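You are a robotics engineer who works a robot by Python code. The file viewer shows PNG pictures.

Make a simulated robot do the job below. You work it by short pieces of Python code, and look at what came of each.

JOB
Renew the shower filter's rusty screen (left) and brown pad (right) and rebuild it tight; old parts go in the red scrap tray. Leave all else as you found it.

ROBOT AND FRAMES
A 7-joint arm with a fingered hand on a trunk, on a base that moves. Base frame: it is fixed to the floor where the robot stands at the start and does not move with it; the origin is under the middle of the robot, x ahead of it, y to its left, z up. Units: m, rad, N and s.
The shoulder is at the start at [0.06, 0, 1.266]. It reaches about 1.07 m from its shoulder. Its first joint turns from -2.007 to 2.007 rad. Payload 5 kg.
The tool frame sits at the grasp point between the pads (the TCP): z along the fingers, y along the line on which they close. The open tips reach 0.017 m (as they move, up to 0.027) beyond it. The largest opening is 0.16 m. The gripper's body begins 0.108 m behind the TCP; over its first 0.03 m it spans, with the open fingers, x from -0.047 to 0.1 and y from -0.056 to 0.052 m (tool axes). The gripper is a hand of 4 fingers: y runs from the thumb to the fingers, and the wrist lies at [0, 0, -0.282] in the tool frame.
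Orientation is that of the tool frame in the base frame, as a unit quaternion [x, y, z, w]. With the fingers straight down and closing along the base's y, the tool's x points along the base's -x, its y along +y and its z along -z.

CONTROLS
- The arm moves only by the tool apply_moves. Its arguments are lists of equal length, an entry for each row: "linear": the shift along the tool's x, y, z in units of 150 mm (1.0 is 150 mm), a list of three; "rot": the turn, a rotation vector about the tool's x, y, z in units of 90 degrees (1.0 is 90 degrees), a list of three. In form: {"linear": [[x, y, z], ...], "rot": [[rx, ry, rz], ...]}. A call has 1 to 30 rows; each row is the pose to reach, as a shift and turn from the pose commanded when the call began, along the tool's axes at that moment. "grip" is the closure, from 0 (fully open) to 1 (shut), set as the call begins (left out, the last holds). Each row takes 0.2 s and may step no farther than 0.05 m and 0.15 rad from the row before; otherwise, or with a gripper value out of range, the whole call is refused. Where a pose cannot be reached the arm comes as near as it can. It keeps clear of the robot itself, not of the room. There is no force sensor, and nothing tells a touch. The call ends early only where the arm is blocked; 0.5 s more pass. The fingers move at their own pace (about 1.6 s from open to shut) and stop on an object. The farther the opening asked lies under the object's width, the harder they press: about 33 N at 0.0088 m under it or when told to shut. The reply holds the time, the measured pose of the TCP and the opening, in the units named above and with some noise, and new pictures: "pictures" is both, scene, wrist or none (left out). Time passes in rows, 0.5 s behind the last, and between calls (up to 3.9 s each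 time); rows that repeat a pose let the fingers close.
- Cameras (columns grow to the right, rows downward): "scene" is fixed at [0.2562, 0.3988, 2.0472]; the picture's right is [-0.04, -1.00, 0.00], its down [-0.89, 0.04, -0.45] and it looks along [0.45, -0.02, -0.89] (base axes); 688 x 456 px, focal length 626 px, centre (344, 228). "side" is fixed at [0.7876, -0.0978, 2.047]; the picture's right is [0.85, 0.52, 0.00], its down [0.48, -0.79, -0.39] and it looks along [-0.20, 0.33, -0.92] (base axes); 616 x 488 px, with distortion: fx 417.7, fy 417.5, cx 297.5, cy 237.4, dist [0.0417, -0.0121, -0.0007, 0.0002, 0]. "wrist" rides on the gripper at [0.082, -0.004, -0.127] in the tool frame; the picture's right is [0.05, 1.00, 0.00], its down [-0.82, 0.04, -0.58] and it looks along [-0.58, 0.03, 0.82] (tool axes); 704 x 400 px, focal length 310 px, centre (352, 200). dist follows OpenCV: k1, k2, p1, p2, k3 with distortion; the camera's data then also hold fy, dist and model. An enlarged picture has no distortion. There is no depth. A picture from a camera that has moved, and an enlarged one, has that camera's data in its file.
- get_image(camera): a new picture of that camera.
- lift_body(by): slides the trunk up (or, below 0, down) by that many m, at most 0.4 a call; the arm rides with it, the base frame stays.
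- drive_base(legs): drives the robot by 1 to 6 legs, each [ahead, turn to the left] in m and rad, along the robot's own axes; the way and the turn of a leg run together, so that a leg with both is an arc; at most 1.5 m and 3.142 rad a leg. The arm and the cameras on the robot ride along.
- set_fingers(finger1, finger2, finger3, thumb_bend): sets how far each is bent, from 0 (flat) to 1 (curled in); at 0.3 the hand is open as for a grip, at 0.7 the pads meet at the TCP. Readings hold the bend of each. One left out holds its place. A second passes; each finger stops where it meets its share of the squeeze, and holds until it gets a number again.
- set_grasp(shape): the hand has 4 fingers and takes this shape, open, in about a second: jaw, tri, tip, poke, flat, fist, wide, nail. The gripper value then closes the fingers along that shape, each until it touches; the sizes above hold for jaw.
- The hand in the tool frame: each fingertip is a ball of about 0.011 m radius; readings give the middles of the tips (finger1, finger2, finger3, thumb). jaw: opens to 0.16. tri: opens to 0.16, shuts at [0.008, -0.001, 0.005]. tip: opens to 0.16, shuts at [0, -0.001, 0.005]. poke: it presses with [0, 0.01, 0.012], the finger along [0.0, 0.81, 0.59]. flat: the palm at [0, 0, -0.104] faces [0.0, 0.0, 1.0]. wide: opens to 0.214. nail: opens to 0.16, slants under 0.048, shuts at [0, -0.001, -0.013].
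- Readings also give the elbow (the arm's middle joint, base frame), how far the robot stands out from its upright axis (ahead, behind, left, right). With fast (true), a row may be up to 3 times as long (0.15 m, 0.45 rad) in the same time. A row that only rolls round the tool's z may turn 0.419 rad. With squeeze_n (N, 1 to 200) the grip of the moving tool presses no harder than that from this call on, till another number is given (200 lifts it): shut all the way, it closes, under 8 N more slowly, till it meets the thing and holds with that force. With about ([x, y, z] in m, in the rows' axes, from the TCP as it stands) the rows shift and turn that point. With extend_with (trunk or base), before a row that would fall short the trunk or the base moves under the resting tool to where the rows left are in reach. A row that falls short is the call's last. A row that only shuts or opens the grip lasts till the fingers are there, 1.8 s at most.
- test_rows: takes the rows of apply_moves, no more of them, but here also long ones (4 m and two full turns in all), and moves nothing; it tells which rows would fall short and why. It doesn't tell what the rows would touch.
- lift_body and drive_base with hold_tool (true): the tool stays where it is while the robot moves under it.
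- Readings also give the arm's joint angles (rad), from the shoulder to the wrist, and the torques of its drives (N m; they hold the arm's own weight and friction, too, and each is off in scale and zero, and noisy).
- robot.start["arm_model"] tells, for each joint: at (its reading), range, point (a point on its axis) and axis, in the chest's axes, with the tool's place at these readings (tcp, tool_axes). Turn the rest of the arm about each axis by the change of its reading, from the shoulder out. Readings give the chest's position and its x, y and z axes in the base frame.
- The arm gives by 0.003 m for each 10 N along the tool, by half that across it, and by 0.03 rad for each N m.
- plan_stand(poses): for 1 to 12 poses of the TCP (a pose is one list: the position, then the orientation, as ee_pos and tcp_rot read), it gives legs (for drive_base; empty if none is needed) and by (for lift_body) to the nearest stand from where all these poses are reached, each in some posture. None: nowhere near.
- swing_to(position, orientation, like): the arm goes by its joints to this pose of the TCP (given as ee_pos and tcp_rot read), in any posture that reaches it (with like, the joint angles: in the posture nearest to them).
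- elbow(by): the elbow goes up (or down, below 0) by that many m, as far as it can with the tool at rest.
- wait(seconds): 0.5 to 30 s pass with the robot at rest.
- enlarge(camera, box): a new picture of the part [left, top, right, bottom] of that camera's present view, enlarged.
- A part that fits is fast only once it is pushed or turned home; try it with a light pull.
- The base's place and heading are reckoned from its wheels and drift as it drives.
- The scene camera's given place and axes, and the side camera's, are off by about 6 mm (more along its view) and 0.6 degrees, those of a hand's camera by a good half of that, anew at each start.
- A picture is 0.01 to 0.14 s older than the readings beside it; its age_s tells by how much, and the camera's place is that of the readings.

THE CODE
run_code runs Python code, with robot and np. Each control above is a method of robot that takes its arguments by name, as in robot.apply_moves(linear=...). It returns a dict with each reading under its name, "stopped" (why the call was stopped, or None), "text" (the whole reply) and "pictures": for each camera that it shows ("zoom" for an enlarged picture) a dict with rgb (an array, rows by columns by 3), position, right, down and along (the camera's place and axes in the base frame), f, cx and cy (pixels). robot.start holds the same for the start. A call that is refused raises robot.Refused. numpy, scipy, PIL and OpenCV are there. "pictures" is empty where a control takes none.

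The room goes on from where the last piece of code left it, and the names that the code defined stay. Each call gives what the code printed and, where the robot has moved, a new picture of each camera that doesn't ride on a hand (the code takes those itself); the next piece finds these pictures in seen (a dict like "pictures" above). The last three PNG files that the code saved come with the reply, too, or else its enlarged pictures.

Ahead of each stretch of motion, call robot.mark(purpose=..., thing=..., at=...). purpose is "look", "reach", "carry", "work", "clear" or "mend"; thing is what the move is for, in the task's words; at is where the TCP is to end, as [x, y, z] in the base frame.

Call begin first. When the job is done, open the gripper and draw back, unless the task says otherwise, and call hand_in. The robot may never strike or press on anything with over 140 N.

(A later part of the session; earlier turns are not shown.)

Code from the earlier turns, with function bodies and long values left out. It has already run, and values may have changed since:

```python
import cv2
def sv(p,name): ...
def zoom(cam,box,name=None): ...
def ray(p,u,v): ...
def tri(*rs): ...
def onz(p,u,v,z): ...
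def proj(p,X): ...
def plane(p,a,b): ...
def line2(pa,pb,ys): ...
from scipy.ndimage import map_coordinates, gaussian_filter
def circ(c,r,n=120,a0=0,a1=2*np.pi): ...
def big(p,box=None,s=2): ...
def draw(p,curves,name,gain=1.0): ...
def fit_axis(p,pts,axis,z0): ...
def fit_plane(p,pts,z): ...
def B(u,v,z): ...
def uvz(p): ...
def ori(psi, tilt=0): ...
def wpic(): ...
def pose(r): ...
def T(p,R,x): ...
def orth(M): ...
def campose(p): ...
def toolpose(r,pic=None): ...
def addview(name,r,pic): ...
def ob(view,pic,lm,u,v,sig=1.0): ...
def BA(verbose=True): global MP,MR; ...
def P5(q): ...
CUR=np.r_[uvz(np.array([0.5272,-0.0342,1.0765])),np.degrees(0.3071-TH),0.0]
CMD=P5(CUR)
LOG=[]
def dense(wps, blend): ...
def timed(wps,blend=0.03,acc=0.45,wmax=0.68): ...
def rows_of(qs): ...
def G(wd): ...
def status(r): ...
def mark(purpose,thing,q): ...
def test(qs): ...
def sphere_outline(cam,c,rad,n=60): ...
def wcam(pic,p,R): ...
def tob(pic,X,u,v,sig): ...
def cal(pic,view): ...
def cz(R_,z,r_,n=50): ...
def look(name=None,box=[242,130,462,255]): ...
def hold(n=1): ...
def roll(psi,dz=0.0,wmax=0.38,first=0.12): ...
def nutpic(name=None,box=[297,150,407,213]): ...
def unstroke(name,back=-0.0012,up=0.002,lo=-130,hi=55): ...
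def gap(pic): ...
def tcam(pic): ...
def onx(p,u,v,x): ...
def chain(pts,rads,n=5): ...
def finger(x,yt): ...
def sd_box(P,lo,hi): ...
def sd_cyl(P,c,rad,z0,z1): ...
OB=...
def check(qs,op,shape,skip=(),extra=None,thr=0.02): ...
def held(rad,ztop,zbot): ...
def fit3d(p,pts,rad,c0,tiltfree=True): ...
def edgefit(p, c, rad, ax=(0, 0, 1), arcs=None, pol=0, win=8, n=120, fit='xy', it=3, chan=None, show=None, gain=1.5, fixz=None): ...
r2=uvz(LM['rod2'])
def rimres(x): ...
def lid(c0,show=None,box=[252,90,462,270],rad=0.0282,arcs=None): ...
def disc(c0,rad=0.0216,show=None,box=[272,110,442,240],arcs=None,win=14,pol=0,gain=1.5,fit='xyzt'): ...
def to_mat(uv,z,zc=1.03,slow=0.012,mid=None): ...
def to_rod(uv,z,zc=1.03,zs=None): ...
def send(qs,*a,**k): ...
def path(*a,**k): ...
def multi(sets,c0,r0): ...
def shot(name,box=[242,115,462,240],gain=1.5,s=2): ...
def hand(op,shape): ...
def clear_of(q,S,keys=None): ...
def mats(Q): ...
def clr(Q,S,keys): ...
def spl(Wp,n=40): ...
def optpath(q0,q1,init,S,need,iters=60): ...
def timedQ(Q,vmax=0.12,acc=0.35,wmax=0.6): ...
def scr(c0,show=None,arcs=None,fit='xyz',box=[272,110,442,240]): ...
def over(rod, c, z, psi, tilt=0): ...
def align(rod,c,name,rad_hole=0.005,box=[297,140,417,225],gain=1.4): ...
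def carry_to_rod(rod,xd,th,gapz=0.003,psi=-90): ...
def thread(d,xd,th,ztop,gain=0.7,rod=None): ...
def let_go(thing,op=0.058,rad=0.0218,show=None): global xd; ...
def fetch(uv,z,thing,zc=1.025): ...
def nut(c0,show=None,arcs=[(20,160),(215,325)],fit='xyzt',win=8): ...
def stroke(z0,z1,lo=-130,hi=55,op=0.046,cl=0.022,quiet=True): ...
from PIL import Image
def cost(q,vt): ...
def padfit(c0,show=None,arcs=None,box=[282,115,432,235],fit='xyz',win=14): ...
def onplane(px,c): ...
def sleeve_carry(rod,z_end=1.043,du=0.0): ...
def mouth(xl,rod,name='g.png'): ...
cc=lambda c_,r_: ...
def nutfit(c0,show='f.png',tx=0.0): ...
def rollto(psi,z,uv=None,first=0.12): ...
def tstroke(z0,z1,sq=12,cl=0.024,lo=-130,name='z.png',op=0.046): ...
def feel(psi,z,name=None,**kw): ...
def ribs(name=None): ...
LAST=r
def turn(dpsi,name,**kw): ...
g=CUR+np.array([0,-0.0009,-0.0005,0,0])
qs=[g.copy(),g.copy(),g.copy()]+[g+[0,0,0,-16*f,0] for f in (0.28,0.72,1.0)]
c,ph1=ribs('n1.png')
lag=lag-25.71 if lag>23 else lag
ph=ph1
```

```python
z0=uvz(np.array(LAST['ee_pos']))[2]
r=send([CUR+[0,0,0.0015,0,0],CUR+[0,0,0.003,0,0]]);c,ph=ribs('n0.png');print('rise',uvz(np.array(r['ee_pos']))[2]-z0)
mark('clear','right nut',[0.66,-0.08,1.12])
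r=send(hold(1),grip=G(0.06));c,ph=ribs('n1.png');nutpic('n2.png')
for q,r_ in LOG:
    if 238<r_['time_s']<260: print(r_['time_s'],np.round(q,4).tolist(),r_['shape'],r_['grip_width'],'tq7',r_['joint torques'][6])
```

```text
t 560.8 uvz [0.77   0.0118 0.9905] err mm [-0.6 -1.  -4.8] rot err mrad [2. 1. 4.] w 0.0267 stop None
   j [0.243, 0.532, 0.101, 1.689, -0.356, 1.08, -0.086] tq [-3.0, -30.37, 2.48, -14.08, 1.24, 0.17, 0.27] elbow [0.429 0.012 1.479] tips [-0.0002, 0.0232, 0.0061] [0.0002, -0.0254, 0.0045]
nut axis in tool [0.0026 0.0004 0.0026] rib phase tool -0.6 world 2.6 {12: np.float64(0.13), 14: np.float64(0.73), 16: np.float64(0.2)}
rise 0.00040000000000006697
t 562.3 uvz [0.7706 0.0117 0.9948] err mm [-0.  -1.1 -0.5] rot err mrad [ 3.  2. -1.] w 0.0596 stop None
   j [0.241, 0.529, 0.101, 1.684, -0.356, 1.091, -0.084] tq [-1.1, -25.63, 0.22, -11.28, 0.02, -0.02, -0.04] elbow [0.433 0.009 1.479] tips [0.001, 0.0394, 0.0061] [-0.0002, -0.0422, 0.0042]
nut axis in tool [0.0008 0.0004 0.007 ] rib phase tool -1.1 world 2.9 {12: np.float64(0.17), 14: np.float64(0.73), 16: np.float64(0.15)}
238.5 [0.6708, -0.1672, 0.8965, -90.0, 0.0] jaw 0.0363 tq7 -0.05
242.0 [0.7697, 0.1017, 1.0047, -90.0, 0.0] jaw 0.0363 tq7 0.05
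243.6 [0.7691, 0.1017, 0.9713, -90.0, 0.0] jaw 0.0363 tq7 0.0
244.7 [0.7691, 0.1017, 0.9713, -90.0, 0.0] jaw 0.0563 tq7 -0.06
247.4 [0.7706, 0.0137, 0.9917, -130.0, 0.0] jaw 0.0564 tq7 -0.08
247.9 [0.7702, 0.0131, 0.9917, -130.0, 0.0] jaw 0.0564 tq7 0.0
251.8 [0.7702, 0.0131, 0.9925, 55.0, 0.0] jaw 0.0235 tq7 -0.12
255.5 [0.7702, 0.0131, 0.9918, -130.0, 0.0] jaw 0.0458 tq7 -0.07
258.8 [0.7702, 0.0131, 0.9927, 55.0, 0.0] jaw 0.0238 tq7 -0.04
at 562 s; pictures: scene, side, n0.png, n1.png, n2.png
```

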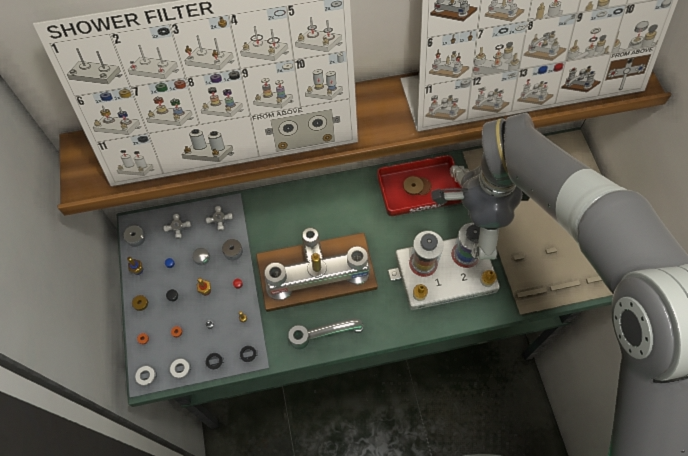

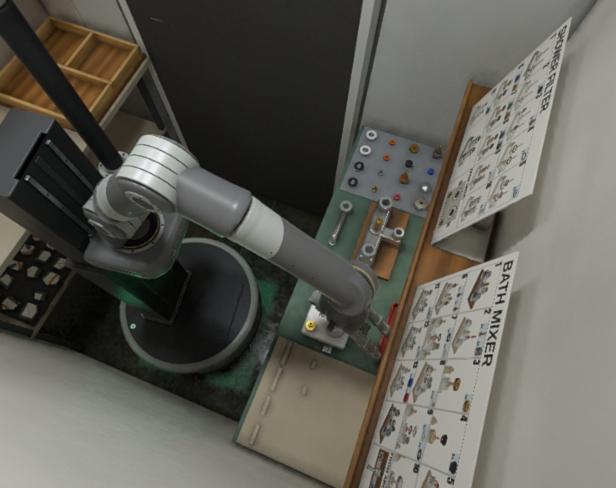

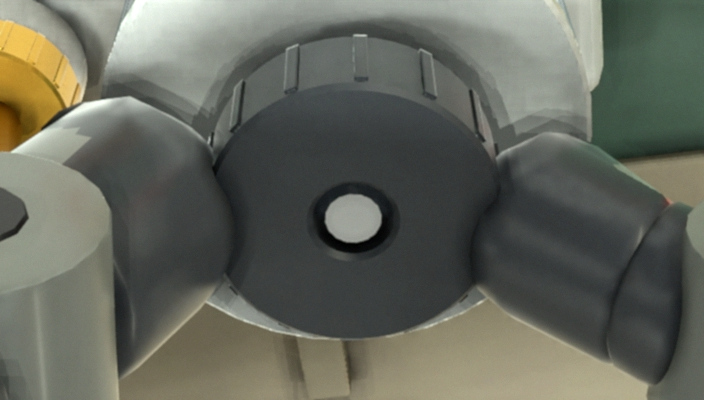

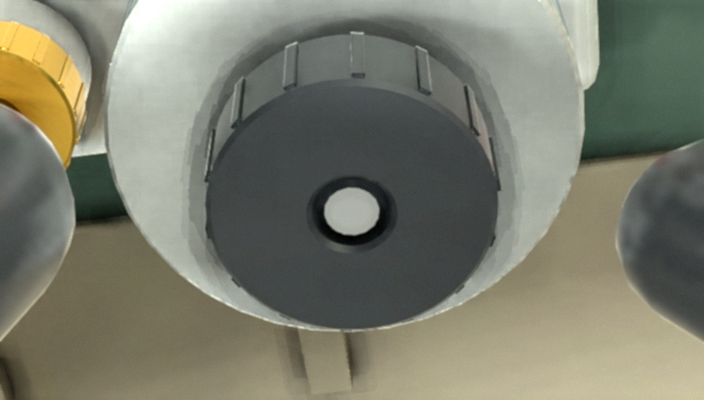

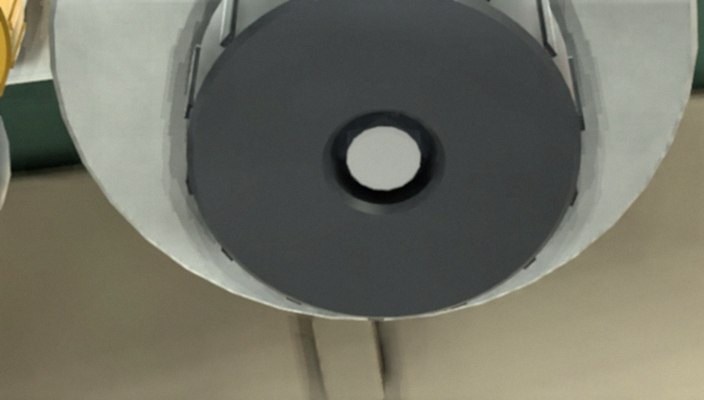

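```python
OB['nutB']=('c',r2,0.0165,0.97,0.988)
E=np.array([0.665,-0.10,1.10,-90,0])
Q=spl([CUR,[0.768,0.011,1.025,-100,0],[0.735,-0.02,1.068,-96,0],E],60)
qs=timedQ(Q,vmax=0.15,acc=0.35)
for op in (0.06,0.11,0.16): check(qs,op,'tip',thr=0.03)
test(qs)
mark('clear','shower filter',E);r=send(qs,grip=0.0)
zoom('scene',[385,205,515,320],'s.png');zoom('scene',[365,140,485,225],'t.png');zoom('side',[290,260,390,360],'u.png')
```

```text
clear mm {'rod2': (26.1, [0.0, -0.042, 0.004]), 'col2': (9.7, [0.0, 0.041, 0.007]), 'nutB': (13.6, [0.0, 0.041, 0.007])}
clear mm {'col2': (29.4, [0.0, 0.066, 0.008])}
clear mm {}
every row is in reach
fingertips at the last pose, as now bent (base frame): [[0.788, 0.067, 1.113], [0.712, 0.023, 1.093], [0.8, 0.008, 1.113], [0.631, 0.009, 1.095]]
t 564.6 uvz [ 0.6655 -0.1008  1.0982] err mm [ 0.5 -0.8 -1.8] rot err mrad [-2. -1.  3.] w 0.1594 stop None
   j [0.463, 0.201, 0.065, 1.878, -0.361, 1.248, -0.607] tq [-0.45, -18.56, -0.5, -12.49, -0.01, 0.04, -0.02] elbow [ 0.313 -0.005  1.536] tips [0.0003, 0.091, 0.0061] [-0.0004, -0.0926, 0.005]
at 565 s; pictures: scene, side, s.png, t.png, u.png
```

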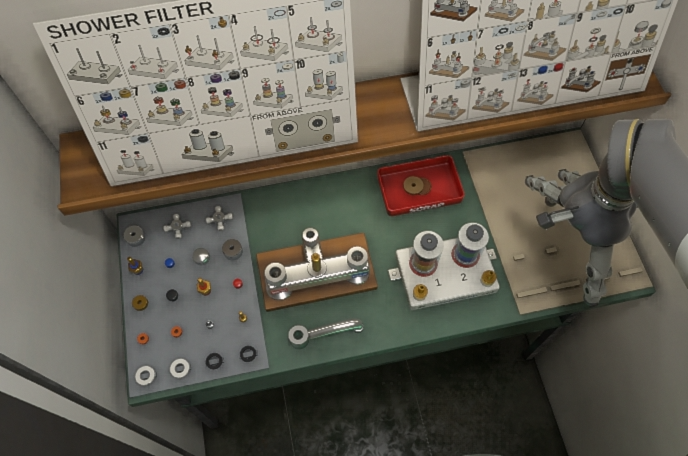

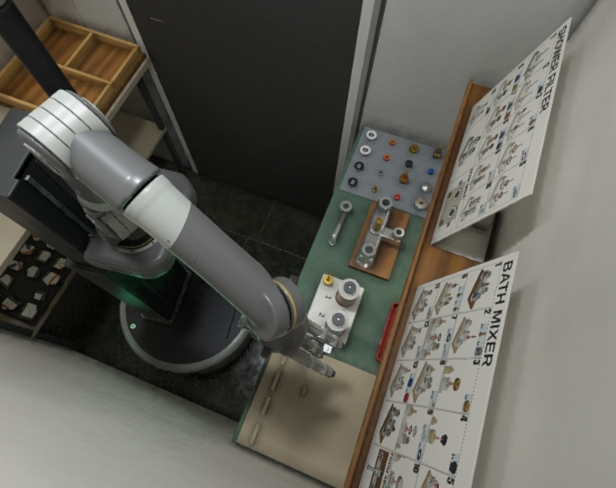

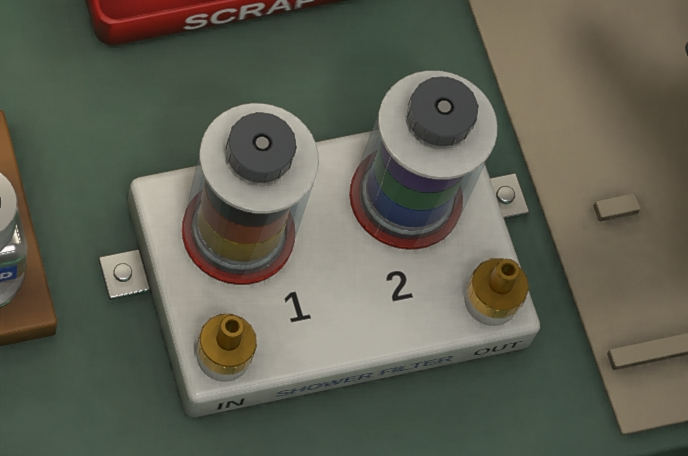

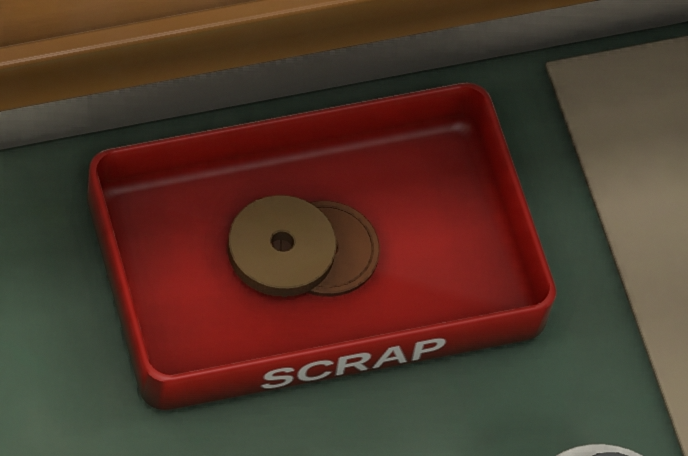

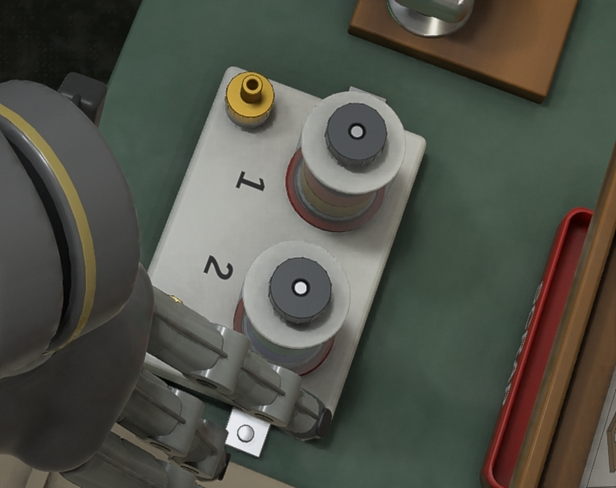

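```python
a=np.asarray(robot.start['pictures']['scene']['rgb']);b=np.asarray(robot.get_image(camera='scene')['pictures']['scene']['rgb'])
crop=lambda im: cv2.resize(im[125:420,100:670],None,fx=2,fy=2,interpolation=cv2.INTER_CUBIC)
Image.fromarray(np.vstack([crop(a),crop(b)])).save('cmp.png')
d=np.abs(gaussian_filter(a.astype(float),(1,1,0))-gaussian_filter(b.astype(float),(1,1,0))).max(2)
Image.fromarray(np.clip(d*4,0,255).astype(np.uint8)).save('diff.png')
zoom('scene',[30,0,370,190],'sheet.png')
```

```text
at 565 s; pictures: cmp.png, diff.png, sheet.png
```

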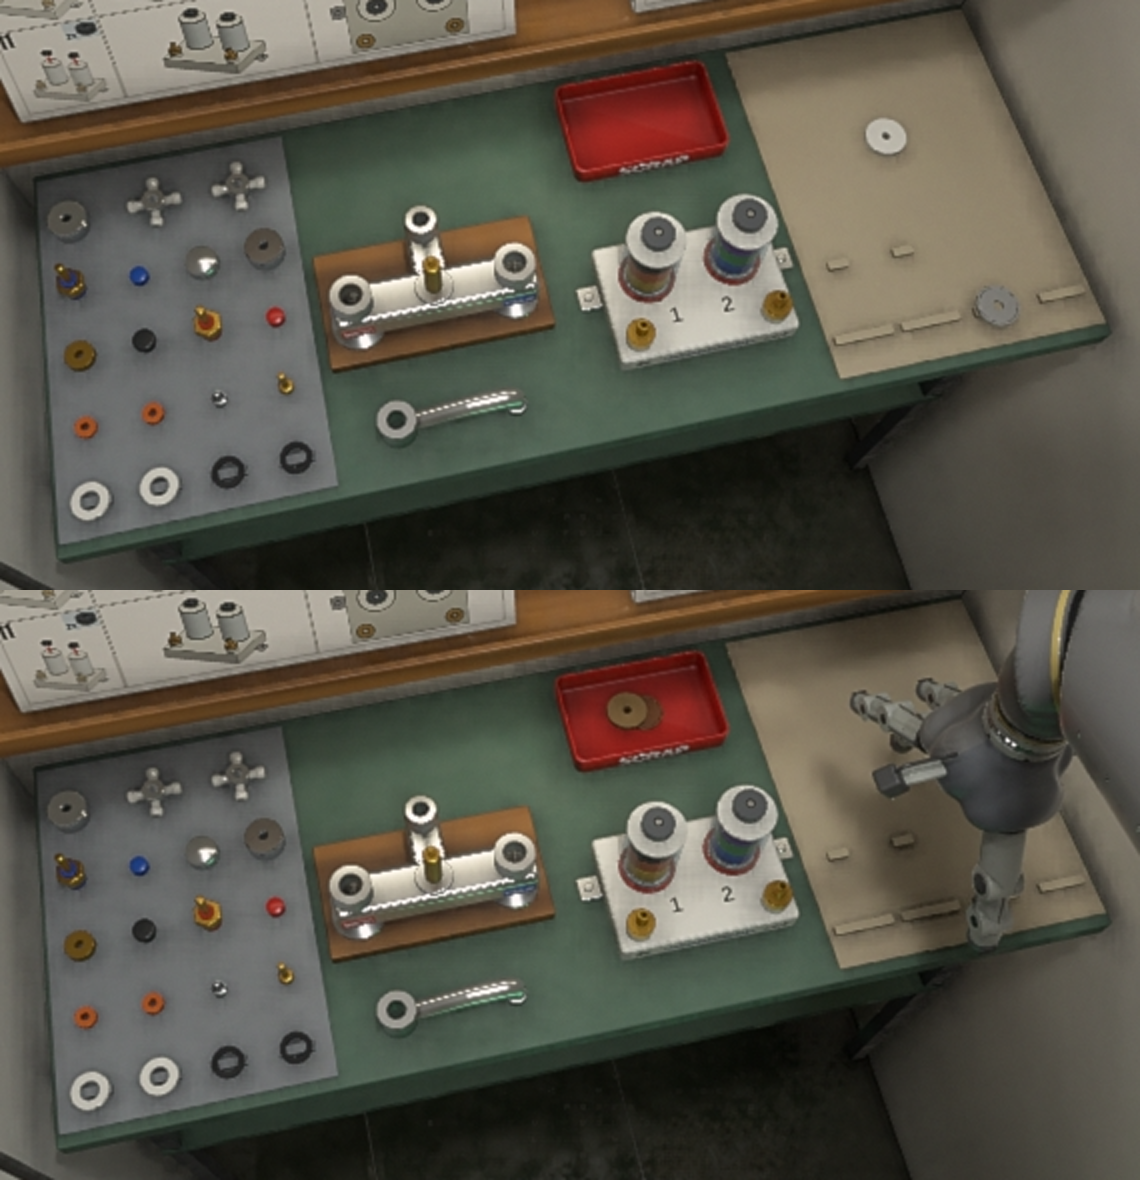

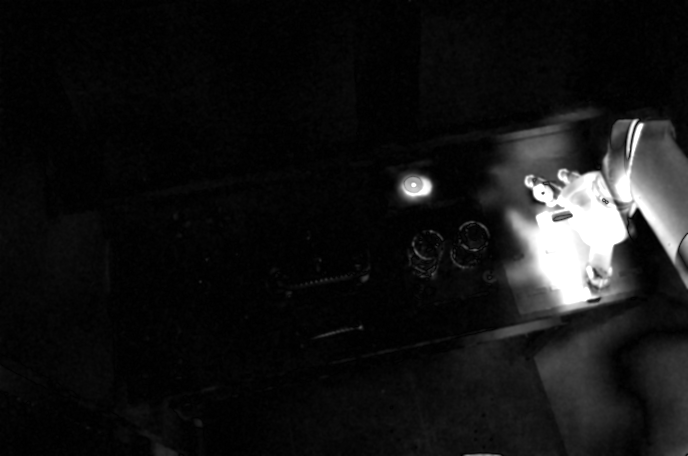

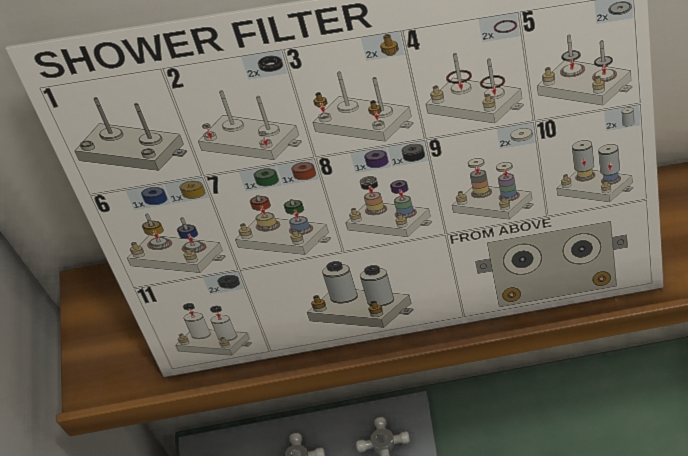

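Request:
hand_in()

```text
Handed in.
```

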